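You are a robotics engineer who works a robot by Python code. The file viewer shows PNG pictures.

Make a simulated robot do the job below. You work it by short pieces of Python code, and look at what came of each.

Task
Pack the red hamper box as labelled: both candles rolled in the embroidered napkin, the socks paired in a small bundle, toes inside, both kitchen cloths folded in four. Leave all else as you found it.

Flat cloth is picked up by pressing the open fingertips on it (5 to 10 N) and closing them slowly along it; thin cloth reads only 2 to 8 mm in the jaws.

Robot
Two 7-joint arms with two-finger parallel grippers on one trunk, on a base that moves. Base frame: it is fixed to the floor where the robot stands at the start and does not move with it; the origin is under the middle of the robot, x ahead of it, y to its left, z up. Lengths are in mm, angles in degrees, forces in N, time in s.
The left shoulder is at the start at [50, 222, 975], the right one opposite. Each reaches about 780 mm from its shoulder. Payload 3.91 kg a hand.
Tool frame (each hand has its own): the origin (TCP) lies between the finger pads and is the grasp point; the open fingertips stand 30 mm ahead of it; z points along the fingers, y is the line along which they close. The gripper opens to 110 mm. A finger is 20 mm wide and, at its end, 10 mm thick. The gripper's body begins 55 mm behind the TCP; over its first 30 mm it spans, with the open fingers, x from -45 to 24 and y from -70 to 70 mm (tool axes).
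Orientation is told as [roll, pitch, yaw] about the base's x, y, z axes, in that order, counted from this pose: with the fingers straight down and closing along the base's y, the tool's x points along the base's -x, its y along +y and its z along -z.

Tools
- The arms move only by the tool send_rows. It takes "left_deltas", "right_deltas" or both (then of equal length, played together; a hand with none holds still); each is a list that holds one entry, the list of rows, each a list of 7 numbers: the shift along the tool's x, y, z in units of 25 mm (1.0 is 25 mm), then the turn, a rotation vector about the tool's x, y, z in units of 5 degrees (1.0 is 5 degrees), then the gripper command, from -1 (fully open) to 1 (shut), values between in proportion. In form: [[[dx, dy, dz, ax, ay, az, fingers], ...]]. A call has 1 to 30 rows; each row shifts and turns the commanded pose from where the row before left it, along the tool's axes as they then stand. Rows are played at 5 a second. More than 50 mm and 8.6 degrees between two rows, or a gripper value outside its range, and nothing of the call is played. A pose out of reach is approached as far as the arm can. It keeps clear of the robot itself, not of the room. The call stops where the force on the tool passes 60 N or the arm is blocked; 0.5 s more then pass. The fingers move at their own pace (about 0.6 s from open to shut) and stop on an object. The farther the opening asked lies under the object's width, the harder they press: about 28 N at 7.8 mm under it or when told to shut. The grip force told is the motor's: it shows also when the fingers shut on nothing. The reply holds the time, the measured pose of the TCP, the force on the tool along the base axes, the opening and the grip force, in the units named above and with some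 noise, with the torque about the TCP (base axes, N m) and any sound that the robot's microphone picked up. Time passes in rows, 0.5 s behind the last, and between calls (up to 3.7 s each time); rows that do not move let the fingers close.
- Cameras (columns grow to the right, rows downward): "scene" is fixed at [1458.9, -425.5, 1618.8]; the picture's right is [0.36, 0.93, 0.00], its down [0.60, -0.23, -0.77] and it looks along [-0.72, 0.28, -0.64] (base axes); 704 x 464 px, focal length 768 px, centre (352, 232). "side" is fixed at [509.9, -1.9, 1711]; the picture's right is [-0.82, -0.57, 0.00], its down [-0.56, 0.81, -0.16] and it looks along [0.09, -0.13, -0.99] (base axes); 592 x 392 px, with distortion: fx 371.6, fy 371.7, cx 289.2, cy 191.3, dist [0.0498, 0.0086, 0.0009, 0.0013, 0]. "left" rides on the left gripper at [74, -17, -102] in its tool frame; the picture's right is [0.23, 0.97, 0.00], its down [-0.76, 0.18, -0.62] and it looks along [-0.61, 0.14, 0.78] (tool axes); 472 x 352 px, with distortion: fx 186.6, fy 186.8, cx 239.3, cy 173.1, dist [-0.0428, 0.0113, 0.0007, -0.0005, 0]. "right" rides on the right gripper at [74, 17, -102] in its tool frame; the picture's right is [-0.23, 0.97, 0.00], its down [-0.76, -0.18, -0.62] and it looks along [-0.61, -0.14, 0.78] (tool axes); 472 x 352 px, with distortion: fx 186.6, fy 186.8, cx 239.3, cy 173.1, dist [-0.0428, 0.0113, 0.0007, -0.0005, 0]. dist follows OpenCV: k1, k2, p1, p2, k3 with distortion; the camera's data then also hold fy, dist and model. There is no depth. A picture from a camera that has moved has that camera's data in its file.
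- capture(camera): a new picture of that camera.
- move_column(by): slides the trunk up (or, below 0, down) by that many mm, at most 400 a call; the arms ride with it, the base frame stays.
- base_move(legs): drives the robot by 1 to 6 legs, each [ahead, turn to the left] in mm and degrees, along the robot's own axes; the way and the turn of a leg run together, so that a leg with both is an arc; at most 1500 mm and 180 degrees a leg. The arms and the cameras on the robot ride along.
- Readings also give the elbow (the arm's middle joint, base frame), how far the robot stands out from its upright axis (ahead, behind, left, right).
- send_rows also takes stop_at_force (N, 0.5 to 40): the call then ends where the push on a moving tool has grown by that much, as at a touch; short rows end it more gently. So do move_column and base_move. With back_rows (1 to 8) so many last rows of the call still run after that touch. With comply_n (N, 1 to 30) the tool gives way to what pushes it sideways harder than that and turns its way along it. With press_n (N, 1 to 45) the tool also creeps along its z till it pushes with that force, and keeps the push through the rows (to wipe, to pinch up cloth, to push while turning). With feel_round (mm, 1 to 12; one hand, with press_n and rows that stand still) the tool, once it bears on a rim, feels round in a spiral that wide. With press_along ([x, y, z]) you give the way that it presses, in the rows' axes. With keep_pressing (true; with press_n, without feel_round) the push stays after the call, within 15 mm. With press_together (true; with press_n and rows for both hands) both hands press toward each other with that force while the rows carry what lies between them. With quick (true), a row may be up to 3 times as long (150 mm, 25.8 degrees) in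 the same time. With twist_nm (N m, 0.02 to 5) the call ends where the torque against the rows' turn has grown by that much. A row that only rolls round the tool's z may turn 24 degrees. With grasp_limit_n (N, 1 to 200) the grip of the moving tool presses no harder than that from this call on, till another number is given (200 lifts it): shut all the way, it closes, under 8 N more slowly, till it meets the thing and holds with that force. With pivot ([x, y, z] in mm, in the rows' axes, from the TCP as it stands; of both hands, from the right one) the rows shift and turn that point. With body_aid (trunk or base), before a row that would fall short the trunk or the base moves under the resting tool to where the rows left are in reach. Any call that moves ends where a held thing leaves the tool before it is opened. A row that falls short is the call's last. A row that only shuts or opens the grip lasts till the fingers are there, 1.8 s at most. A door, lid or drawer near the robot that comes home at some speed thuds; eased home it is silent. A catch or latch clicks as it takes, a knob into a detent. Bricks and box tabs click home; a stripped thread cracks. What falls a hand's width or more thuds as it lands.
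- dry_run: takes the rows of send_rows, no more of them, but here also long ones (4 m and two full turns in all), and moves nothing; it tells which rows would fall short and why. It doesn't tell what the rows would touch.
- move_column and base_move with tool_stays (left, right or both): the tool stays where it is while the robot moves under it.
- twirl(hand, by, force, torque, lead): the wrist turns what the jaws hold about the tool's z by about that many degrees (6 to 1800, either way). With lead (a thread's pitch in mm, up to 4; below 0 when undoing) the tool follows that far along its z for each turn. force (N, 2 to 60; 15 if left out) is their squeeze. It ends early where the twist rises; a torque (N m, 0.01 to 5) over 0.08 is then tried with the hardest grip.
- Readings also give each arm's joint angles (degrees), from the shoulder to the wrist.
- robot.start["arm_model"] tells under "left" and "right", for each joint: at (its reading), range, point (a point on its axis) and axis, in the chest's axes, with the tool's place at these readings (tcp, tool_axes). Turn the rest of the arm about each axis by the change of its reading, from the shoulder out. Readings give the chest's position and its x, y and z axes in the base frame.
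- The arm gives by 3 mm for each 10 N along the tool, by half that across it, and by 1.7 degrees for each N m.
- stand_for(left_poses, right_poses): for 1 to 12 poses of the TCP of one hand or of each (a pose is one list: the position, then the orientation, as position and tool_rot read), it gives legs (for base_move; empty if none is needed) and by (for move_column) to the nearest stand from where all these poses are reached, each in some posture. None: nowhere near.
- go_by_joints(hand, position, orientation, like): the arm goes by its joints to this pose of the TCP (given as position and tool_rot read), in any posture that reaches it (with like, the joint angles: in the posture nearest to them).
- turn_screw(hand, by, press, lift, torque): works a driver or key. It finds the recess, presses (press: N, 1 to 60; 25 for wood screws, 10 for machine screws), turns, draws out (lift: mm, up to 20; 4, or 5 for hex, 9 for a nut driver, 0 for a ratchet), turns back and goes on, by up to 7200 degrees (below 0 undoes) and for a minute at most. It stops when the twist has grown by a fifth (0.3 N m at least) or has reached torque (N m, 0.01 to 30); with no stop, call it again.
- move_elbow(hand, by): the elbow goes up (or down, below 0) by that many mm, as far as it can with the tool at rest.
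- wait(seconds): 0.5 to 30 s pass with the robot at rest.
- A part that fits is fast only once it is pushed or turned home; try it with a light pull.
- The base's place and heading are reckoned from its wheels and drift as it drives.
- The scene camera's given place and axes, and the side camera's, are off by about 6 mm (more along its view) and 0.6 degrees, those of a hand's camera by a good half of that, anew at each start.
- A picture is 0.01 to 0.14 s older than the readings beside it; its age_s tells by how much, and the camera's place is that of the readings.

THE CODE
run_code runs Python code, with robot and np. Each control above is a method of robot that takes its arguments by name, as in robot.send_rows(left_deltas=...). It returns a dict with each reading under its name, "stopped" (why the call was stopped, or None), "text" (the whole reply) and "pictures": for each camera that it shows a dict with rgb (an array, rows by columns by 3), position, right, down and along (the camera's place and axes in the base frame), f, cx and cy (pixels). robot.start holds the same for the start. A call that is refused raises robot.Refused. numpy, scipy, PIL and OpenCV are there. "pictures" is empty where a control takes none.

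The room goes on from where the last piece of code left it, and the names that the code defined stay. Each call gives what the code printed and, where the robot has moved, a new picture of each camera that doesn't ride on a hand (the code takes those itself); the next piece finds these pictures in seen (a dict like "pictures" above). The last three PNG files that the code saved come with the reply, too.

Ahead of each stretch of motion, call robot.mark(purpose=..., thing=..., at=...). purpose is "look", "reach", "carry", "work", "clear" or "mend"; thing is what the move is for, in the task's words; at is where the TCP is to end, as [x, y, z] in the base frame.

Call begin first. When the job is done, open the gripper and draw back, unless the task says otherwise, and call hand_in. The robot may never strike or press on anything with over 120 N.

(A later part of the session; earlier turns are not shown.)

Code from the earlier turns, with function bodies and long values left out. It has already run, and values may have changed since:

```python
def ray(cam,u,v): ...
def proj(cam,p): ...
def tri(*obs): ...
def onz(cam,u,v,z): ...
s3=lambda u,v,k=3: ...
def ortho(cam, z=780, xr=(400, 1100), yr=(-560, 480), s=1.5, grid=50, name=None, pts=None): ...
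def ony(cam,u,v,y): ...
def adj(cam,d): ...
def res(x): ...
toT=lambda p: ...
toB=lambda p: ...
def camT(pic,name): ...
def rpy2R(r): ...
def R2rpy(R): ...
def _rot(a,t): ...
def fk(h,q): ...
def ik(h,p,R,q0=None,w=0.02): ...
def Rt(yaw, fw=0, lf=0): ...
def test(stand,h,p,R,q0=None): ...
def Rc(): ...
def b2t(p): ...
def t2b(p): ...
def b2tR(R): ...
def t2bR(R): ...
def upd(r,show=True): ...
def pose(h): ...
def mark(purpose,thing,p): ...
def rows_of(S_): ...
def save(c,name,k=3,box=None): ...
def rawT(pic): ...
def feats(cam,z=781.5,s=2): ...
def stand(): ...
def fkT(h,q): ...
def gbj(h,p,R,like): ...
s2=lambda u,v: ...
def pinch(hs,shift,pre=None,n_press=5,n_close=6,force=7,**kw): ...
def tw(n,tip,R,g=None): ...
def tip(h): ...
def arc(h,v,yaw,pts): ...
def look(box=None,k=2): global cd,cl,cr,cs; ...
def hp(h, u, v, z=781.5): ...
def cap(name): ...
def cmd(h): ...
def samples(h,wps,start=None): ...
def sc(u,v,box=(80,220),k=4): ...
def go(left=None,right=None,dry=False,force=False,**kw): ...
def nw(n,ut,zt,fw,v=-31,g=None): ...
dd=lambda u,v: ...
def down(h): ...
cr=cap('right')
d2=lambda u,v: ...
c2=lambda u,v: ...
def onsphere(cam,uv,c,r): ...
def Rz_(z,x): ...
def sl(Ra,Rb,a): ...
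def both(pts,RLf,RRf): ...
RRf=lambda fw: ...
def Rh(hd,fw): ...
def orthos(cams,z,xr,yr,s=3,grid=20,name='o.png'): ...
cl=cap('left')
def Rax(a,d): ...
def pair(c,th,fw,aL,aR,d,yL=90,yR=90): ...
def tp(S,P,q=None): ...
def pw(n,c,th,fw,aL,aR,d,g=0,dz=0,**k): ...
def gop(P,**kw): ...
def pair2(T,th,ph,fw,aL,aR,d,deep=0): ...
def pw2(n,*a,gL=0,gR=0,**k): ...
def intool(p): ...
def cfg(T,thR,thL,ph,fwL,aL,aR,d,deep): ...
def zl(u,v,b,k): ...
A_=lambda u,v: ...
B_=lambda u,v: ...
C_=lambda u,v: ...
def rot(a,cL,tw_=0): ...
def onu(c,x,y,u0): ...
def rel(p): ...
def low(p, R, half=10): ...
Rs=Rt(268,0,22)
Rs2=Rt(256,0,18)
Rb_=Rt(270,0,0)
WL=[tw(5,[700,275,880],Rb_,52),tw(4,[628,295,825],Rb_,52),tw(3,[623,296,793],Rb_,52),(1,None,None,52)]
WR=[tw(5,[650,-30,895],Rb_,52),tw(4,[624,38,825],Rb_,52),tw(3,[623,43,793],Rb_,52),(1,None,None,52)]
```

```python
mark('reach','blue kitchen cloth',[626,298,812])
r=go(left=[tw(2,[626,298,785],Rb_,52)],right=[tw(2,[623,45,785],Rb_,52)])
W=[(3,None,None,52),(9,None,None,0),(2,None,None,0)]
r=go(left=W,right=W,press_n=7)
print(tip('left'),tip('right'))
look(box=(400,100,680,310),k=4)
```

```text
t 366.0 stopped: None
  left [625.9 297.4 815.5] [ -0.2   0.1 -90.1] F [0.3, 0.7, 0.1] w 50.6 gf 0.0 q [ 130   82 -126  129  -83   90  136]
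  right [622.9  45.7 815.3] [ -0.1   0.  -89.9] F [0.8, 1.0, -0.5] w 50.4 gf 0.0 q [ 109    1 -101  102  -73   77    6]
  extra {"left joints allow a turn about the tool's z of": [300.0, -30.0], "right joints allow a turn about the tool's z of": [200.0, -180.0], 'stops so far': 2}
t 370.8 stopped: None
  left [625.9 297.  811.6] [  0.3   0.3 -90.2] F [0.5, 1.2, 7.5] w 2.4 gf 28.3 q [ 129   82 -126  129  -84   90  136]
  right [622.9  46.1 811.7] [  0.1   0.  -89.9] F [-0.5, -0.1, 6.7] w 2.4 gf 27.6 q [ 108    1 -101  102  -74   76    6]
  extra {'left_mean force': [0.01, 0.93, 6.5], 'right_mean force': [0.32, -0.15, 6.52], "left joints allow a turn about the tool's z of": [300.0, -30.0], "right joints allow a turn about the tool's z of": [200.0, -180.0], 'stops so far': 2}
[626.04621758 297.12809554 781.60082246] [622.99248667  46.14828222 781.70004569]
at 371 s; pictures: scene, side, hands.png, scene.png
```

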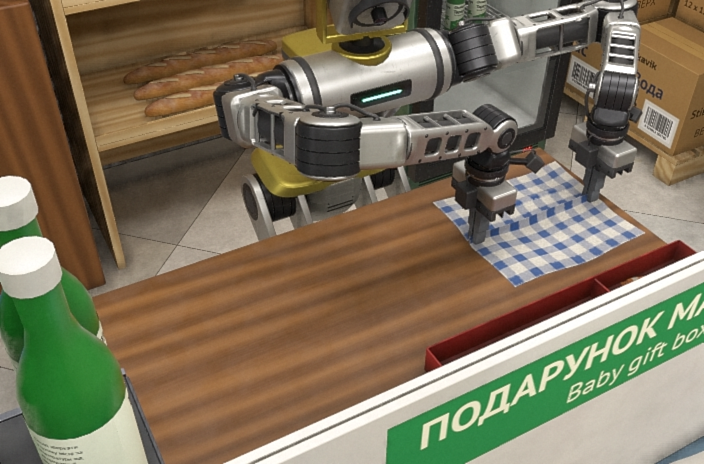

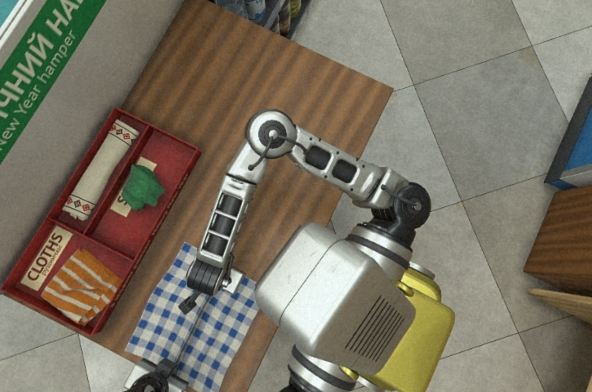

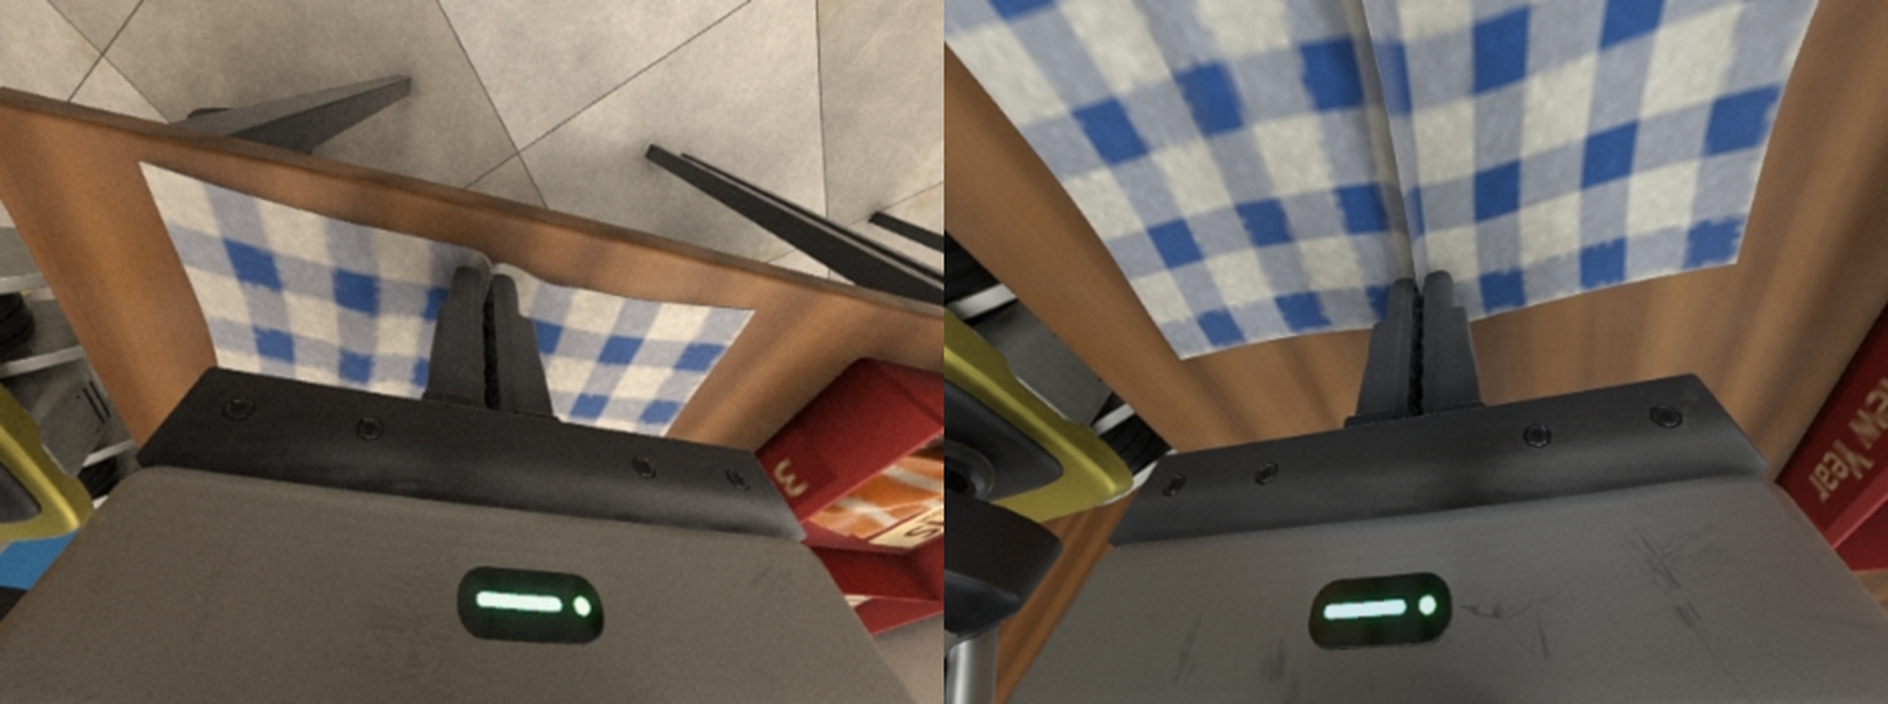

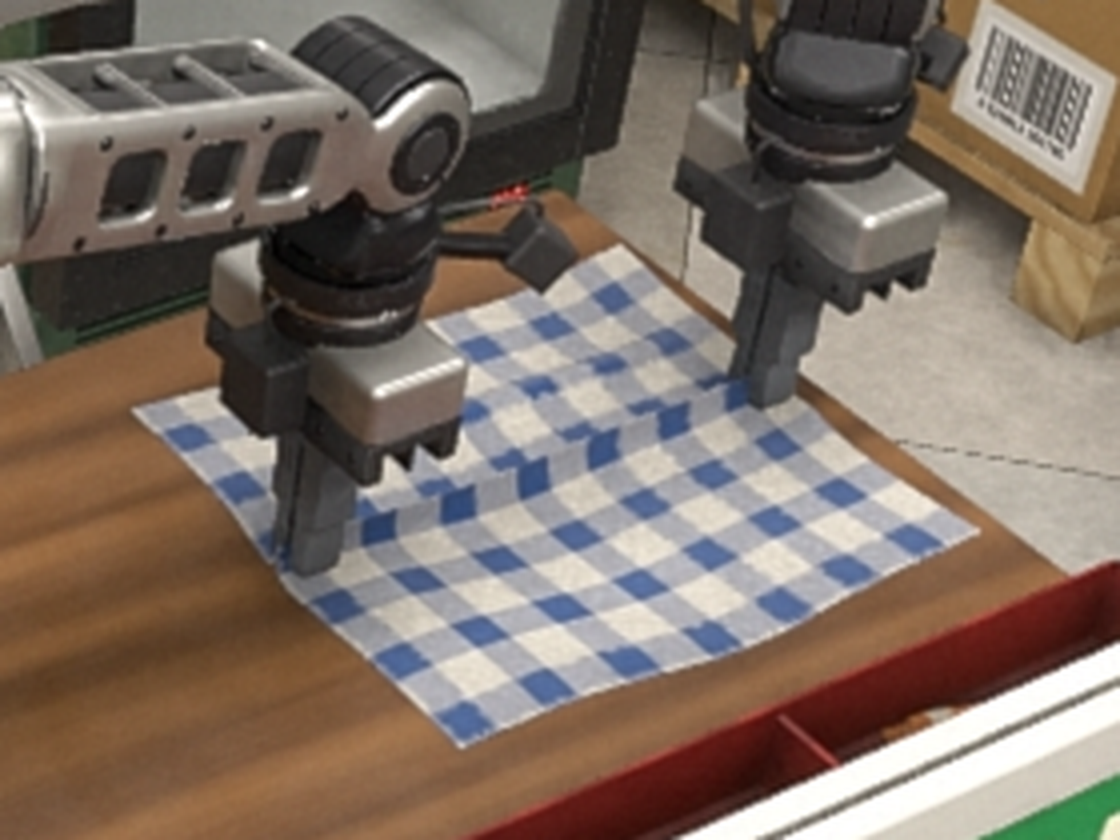

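```python
def both(n,u,dv,z,fw,g=0,ex=0):
    R=Rt(270,fw,0)
    return tw(n,[u+1,297+dv+ex/2,z],R,g),tw(n,[u-1,46+dv-ex/2,z],R,g)
P=[both(3,624,0,810,0),both(5,615,-8,875,0,ex=1),both(5,598,-18,928,0,ex=1.5),both(4,598,-18,928,0,ex=1.5)]
mark('work','blue kitchen cloth',P[-1][0][1])
r=gop(P)
look(box=(380,60,660,290),k=4)
```

```text
t 374.4 stopped: None
  left [600.4 280.8 959.6] [ -0.6  -0.2 -89.7] F [0.0, -2.1, -0.4] w 2.4 gf 28.1 q [ 142   75 -108  123  -60  110  142]
  right [596.5  27.1 958.5] [  0.1   0.  -89.9] F [1.4, 2.8, -1.3] w 2.4 gf 27.4 q [121   6 -86 100 -58  92   5]
  extra {'left_mean force': [0.01, -1.95, -0.27], 'right_mean force': [1.33, 2.74, -1.19], "left joints allow a turn about the tool's z of": [310.0, -30.0], "right joints allow a turn about the tool's z of": [190.0, -180.0], 'stops so far': 2}
at 375 s; pictures: scene, side, hands.png, scene.png
```

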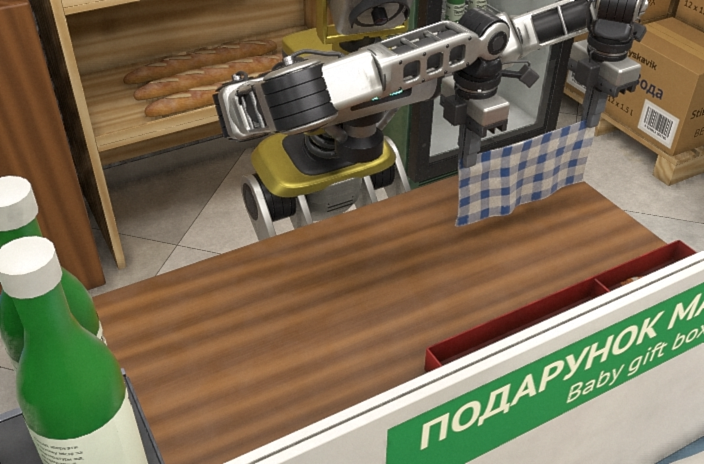

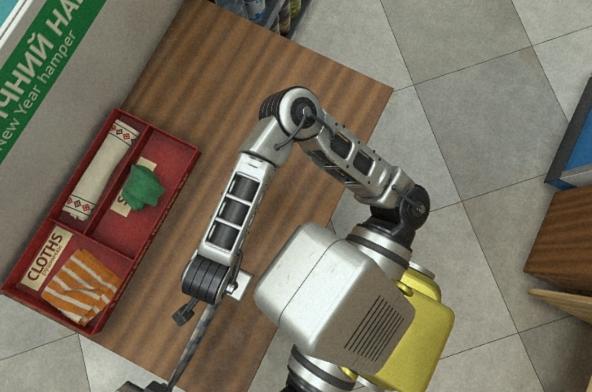

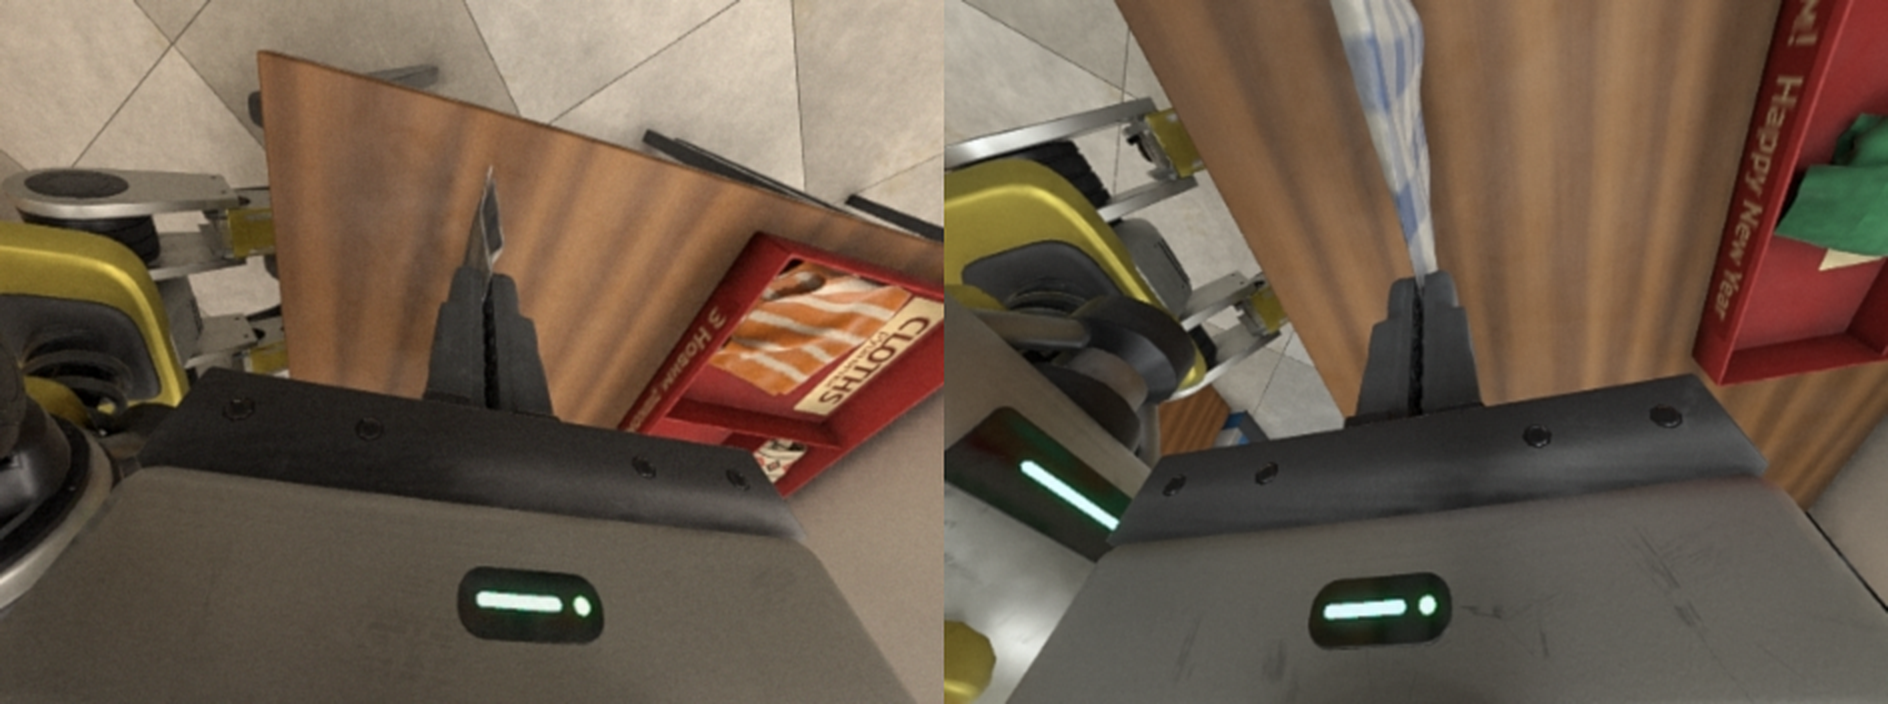

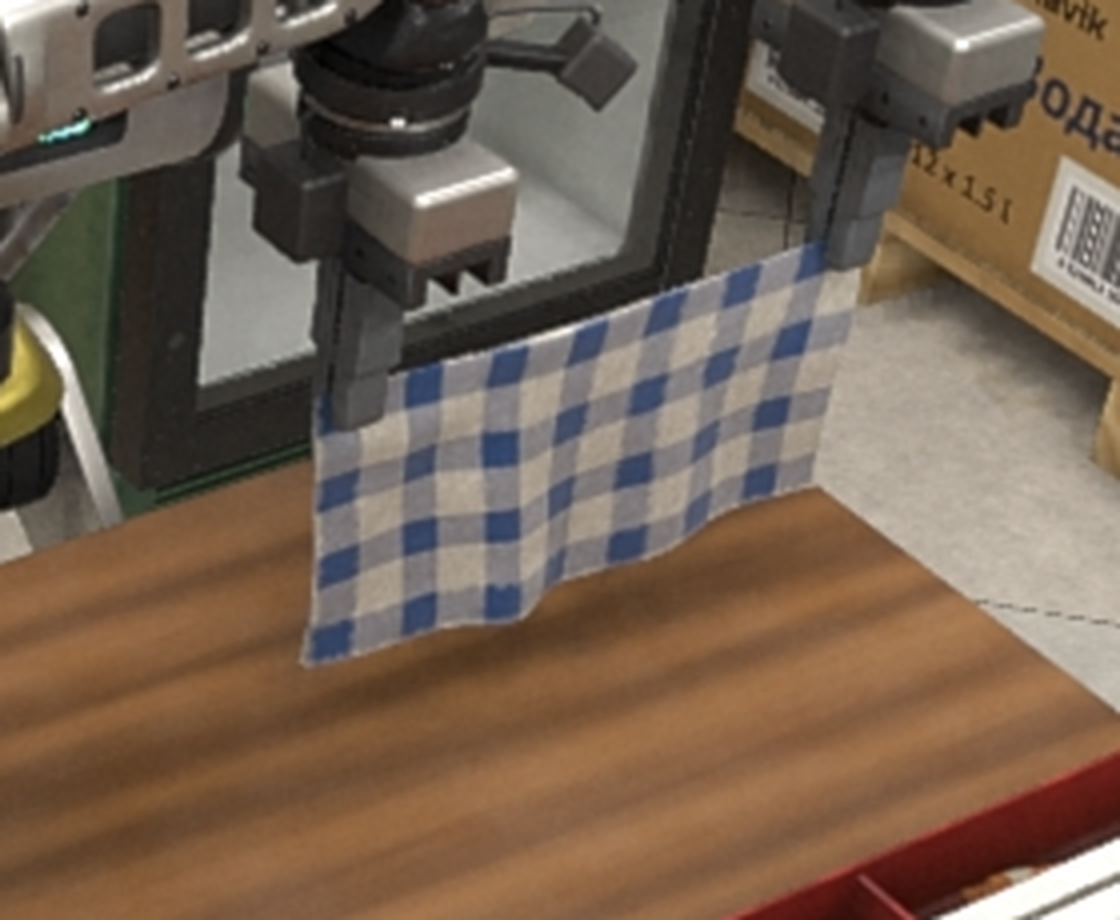

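```python
P=[both(3,606,-18,908,0,ex=1),both(3,635,-18,882,-3,ex=1),both(3,668,-18,852,-8,ex=1),both(3,703,-18,820,-15,ex=.5),both(4,735,-18,792,-22),both(1,735,-18,792,-22)]
mark('work','blue kitchen cloth',P[-1][0][1])
r=gop(P)
P=[both(2,738,-18,792,-22,g=22),both(1,740,-18,793,-22,g=22),both(3,755,-18,825,-20,g=26)]
WL=[p[0] for p in P]+[tw(6,[725,225,875],Rt(232,0,0),70),tw(6,[690,160,850],Rt(184,0,0),100)]
WR=[p[1] for p in P]+[tw(6,[710,-80,885],Rt(262,-4,0),44),tw(6,[640,-200,920],Rt(250,0,0),44)]
mark('clear','blue kitchen cloth',[690,160,880])
r=go(left=WL,right=WR)
look(box=(420,130,700,340),k=4)
orthos([cl,cs],783,(570,790),(-10,320),s=2.8,grid=20,name='o1.png')
```

```text
t 378.4 stopped: None
  left [747.4 278.3 820.6] [-21.6  -0.  -90.2] F [0.9, -0.2, 0.7] w 2.4 gf 27.9 q [ 112   47 -120   82  -63   98  120]
  right [744.9  27.  819.5] [-21.7   0.1 -90.3] F [1.1, 1.3, 0.4] w 2.4 gf 27.0 q [ 97  -5 -98  54 -61  99 -32]
  extra {"left joints allow a turn about the tool's z of": [290.0, -60.0], "right joints allow a turn about the tool's z of": [220.0, -140.0], 'stops so far': 2}
t 382.5 stopped: None
  left [690.1 160.3 879.4] [  -0.1    0.  -176. ] F [0.1, 0.4, -0.2] w 100.3 gf 0.1 q [ 119   49 -106  115  -70   88   67]
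  right [ 641.6 -199.3  950.8] [  -0.1   -0.3 -110. ] F [1.7, 1.3, -0.4] w 44.4 gf 0.0 q [123  48 -94 117 -61  98  -1]
  extra {"left joints allow a turn about the tool's z of": [240.0, -120.0], "right joints allow a turn about the tool's z of": [200.0, -170.0], 'stops so far': 2}
at 382 s; pictures: scene, side, hands.png, scene.png, o1.png
```

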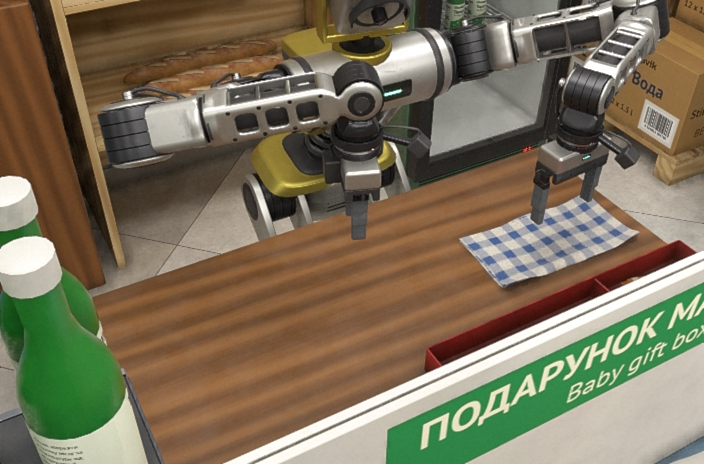

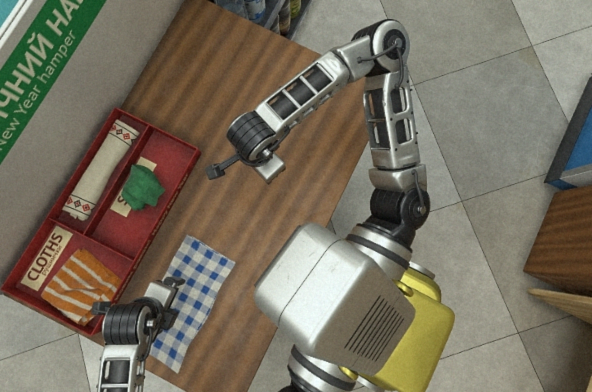

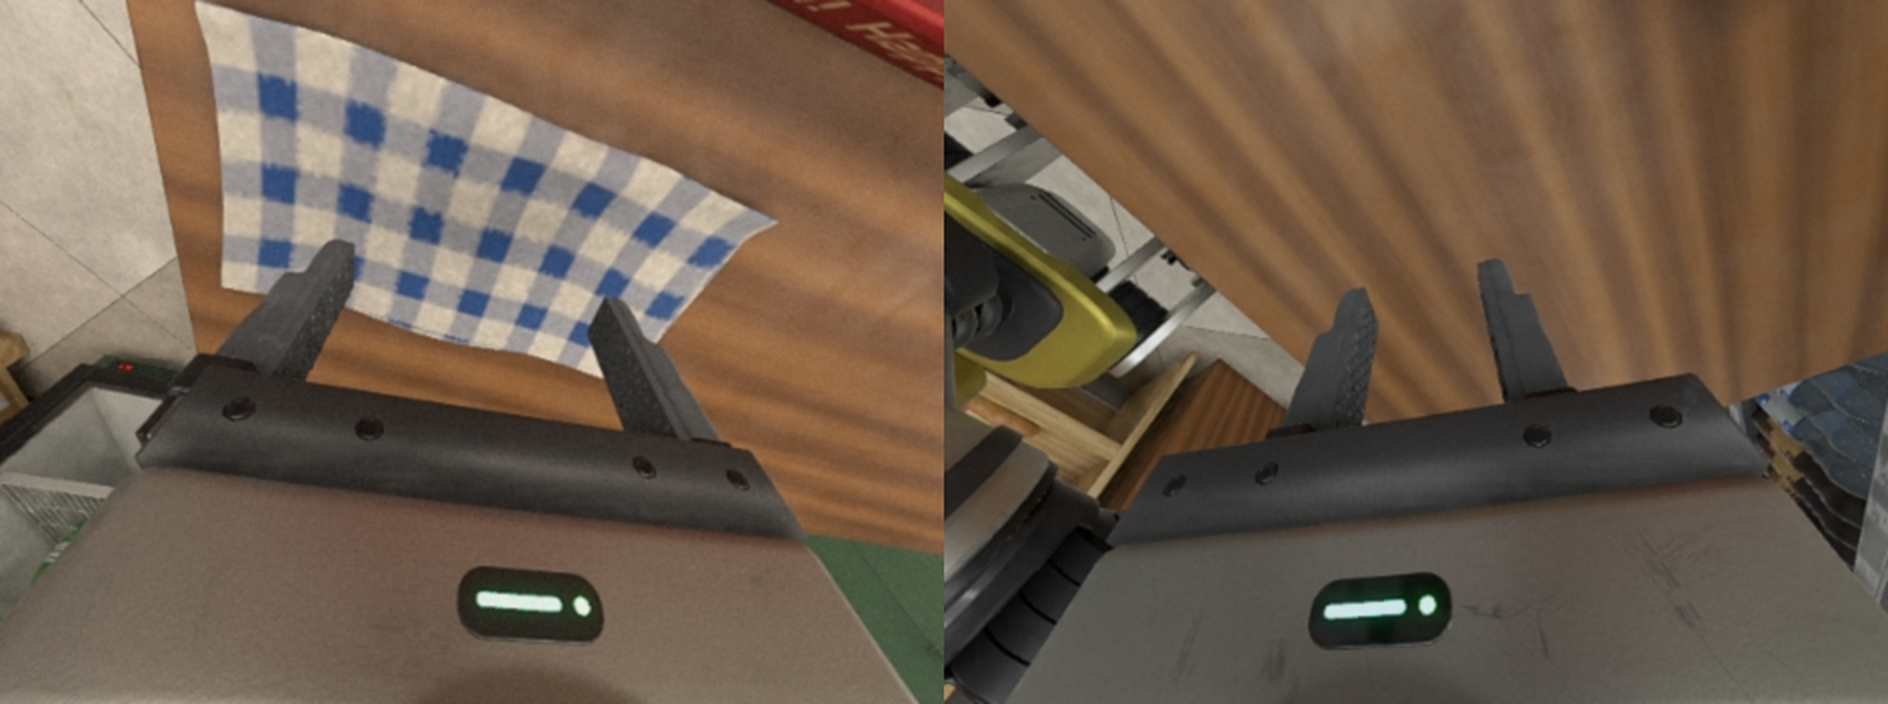

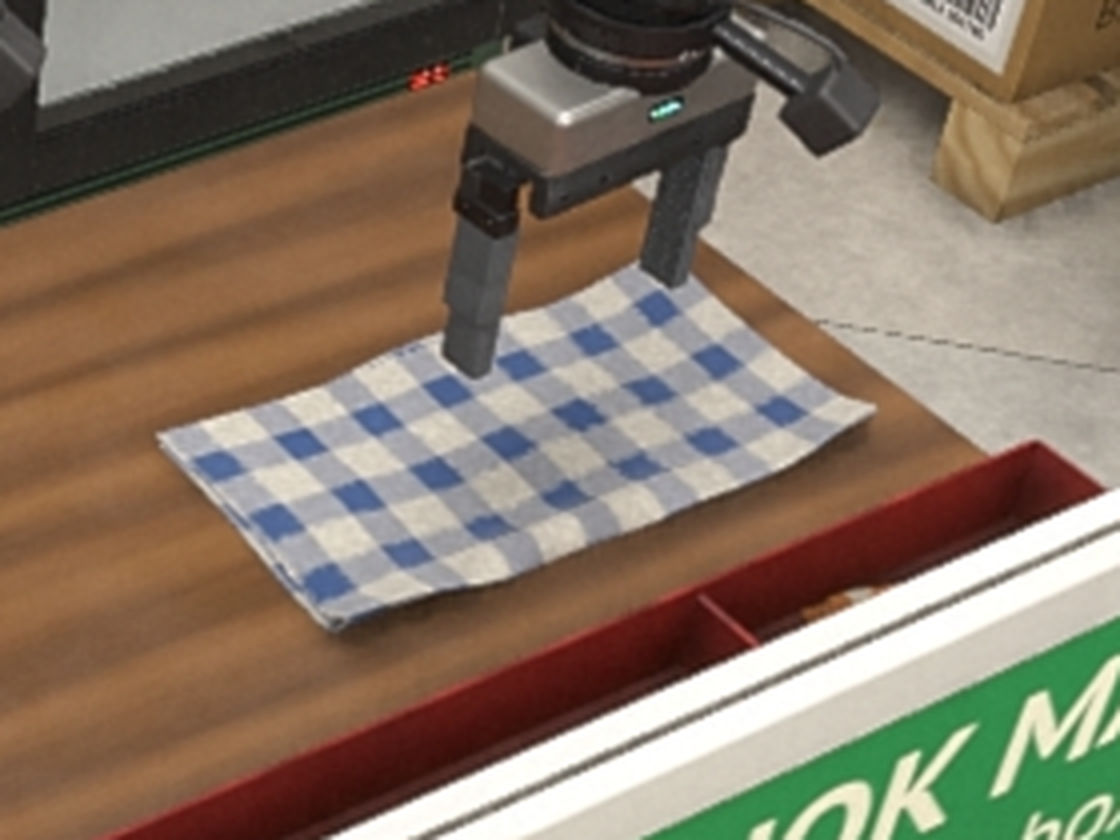

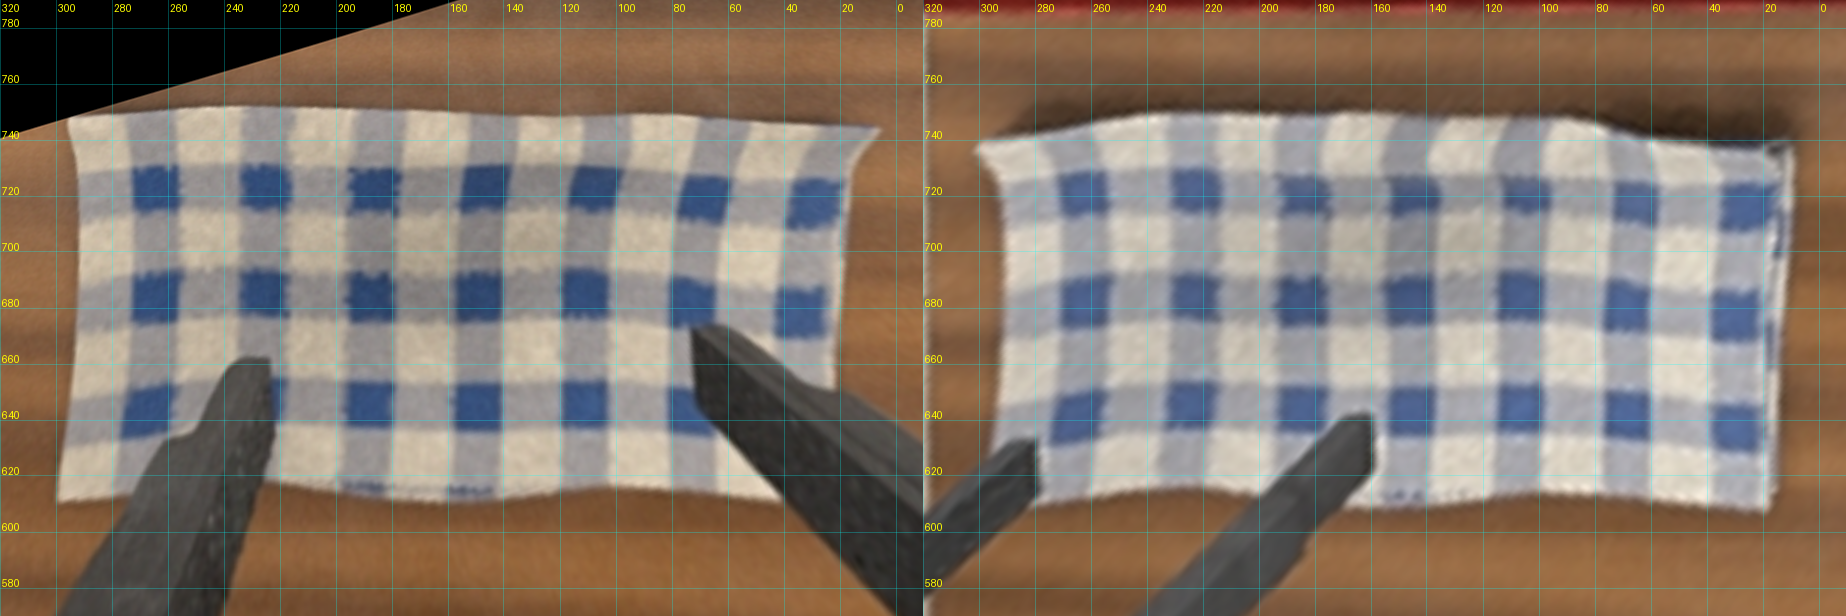

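```python
Rv=Rt(180,0,0)
mark('reach','blue kitchen cloth',[676,156,812])
r=go(left=[tw(3,[678,157,805],Rv,96),tw(3,[676,156,786.5],Rv,96)])
r=go(left=[(3,None,None,96),(16,None,None,0),(2,None,None,0)],press_n=7)
print(tip('left'))
look(box=(440,150,660,320),k=5)
```

```text
t 384.0 stopped: None
  left [675.9 156.2 817.1] [   0.2   -0.4 -179.8] F [1.6, -0.9, 0.6] w 97.5 gf 0.1 q [ 112   50 -110  120  -78   81   68]
  right [ 641.6 -199.4  950.8] [  -0.1   -0.4 -109.9] F [1.7, 1.4, -0.4] w 44.4 gf 0.0 q [123  48 -94 117 -61  98  -1]
  extra {"left joints allow a turn about the tool's z of": [240.0, -110.0], 'stops so far': 2}
t 396.2 stopped: None
  left [676.3 156.  812. ] [   0.1   -0.2 -179.8] F [-1.0, 1.9, 6.9] w 5.7 gf 3.8 q [ 112   50 -110  120  -79   81   68]
  right [ 641.3 -199.5  951. ] [  -0.1   -0.4 -109.9] F [1.9, 1.3, -0.4] w 44.4 gf 0.1 q [123  48 -94 117 -61  98  -1]
  extra {'left_mean force': [-0.35, 1.16, 6.64], 'right_mean force': [1.87, 1.33, -0.39], "left joints allow a turn about the tool's z of": [240.0, -100.0], 'stops so far': 2}
[676.22010411 155.98788475 782.00022846]
at 396 s; pictures: scene, side, hands.png, scene.png
```

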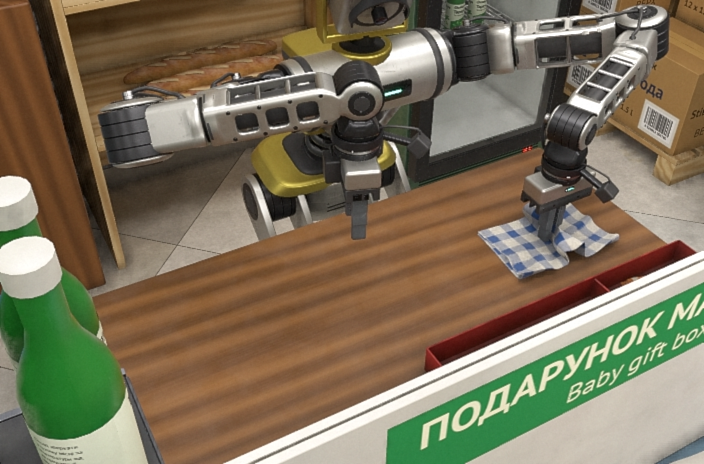

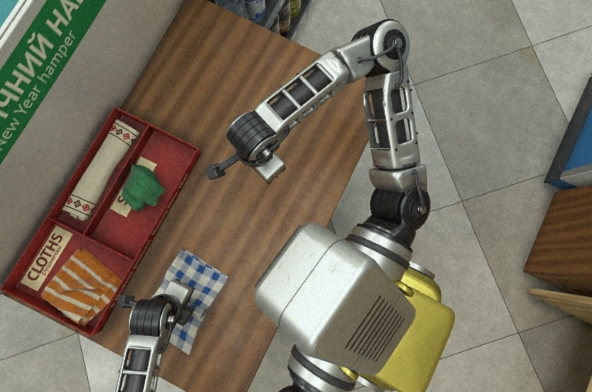

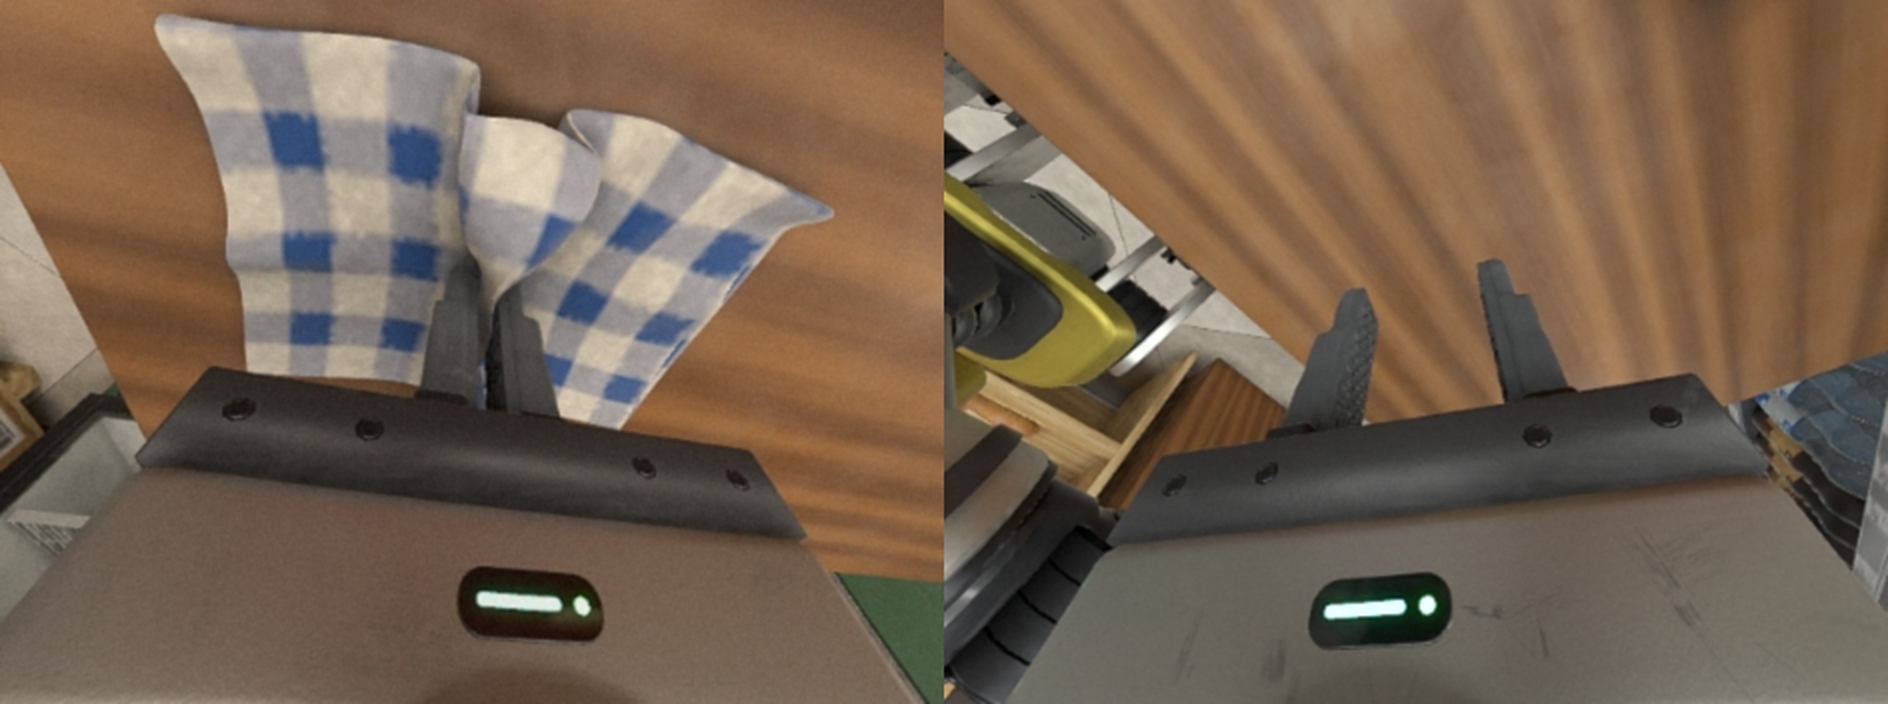

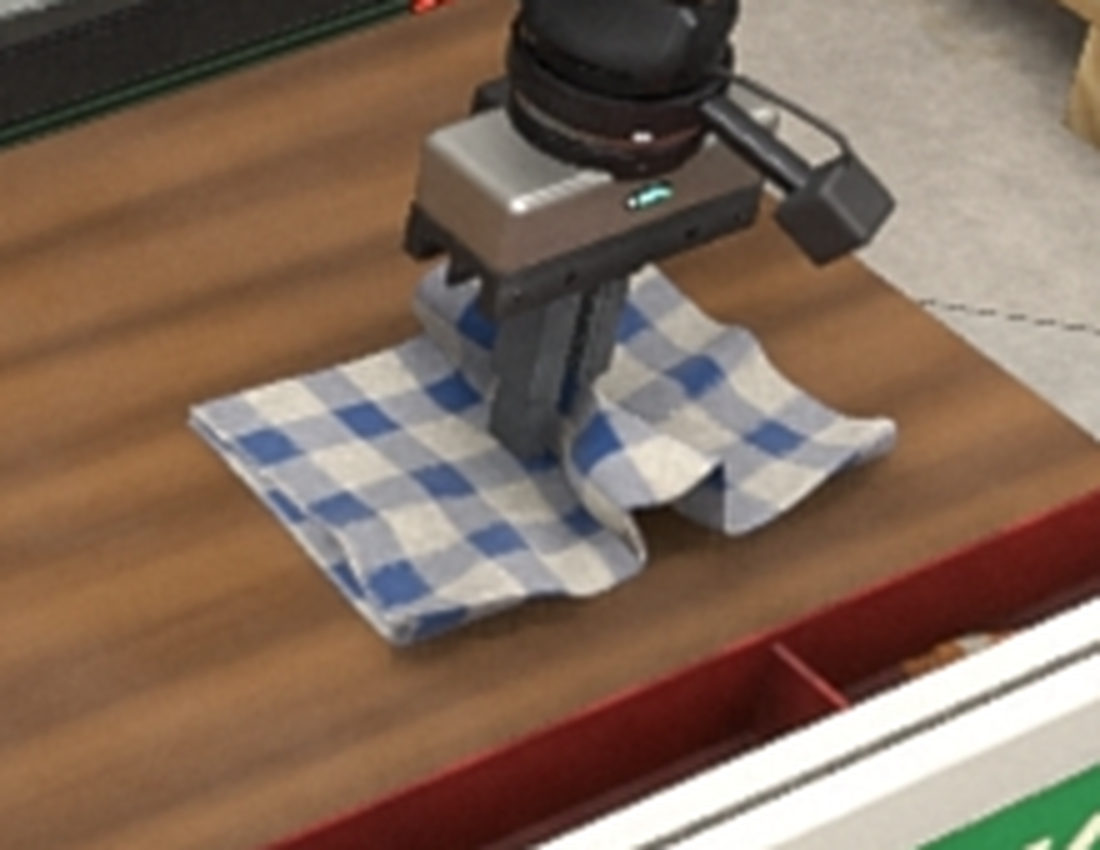

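```python
mark('carry','blue kitchen cloth',[740,200,985])
r=go(left=[tw(3,[676,156,800],Rv,0),tw(6,[682,160,880],Rv,0),tw(6,[740,200,955],Rt(180,2,0),0),(4,None,None,0)])
look(box=(500,120,704,300),k=5)
```

```text
t 400.1 stopped: None
  left [738.3 200.  985.4] [  0.    2.2 179.7] F [0.3, -0.2, -0.4] w 4.2 gf 27.9 q [ 125   47 -100   95  -66  103   49]
  right [ 641.6 -199.4  950.8] [  -0.1   -0.4 -109.9] F [2.1, 0.8, -0.2] w 44.4 gf 0.1 q [123  48 -94 117 -61  98  -1]
  extra {'left_mean force': [0.23, -0.24, -0.22], 'right_mean force': [2.12, 0.9, -0.15], "left joints allow a turn about the tool's z of": [220.0, -140.0], 'stops so far': 2}
at 400 s; pictures: scene, side, hands.png, scene.png
```

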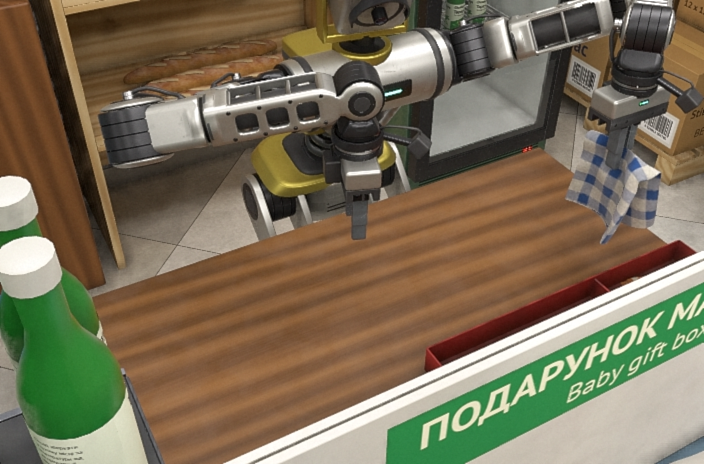

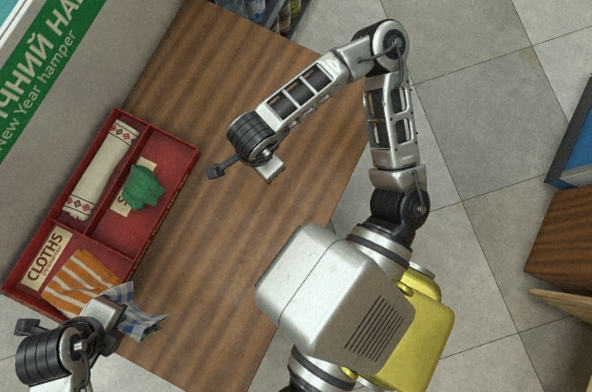

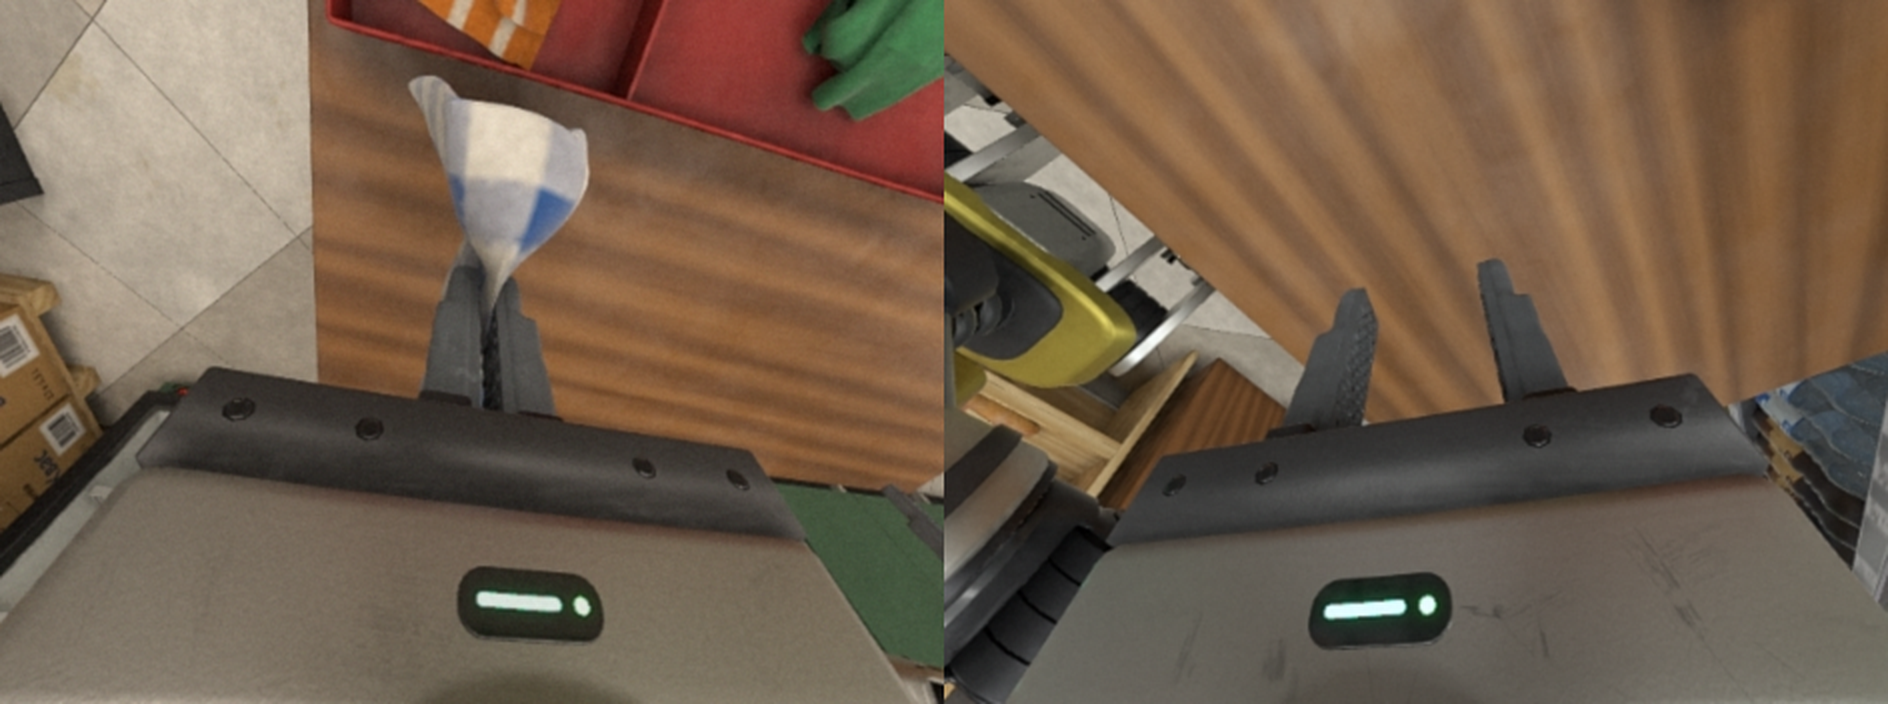

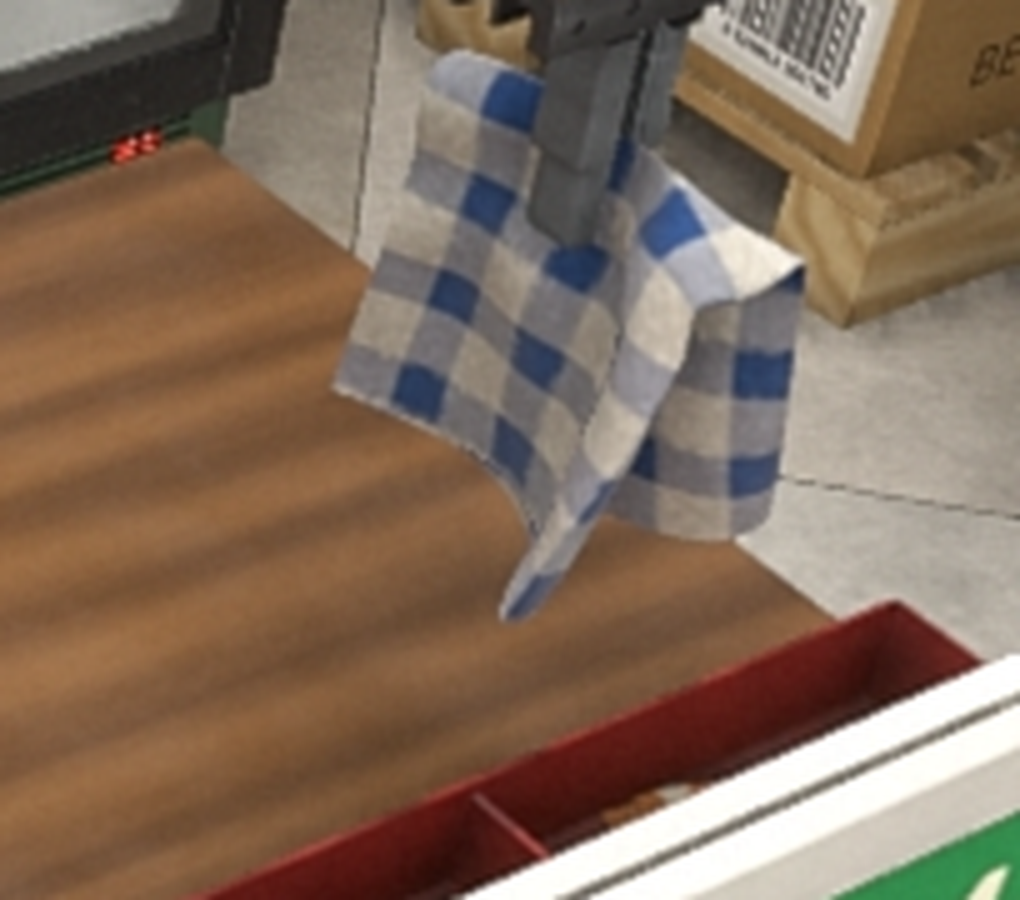

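```python
look()
save(cs,'scene.png',8,(555,120,675,255))
save(cd,'side.png',9,(80,260,190,360))
```

```text
at 401 s; pictures: hands.png, scene.png, side.png
```

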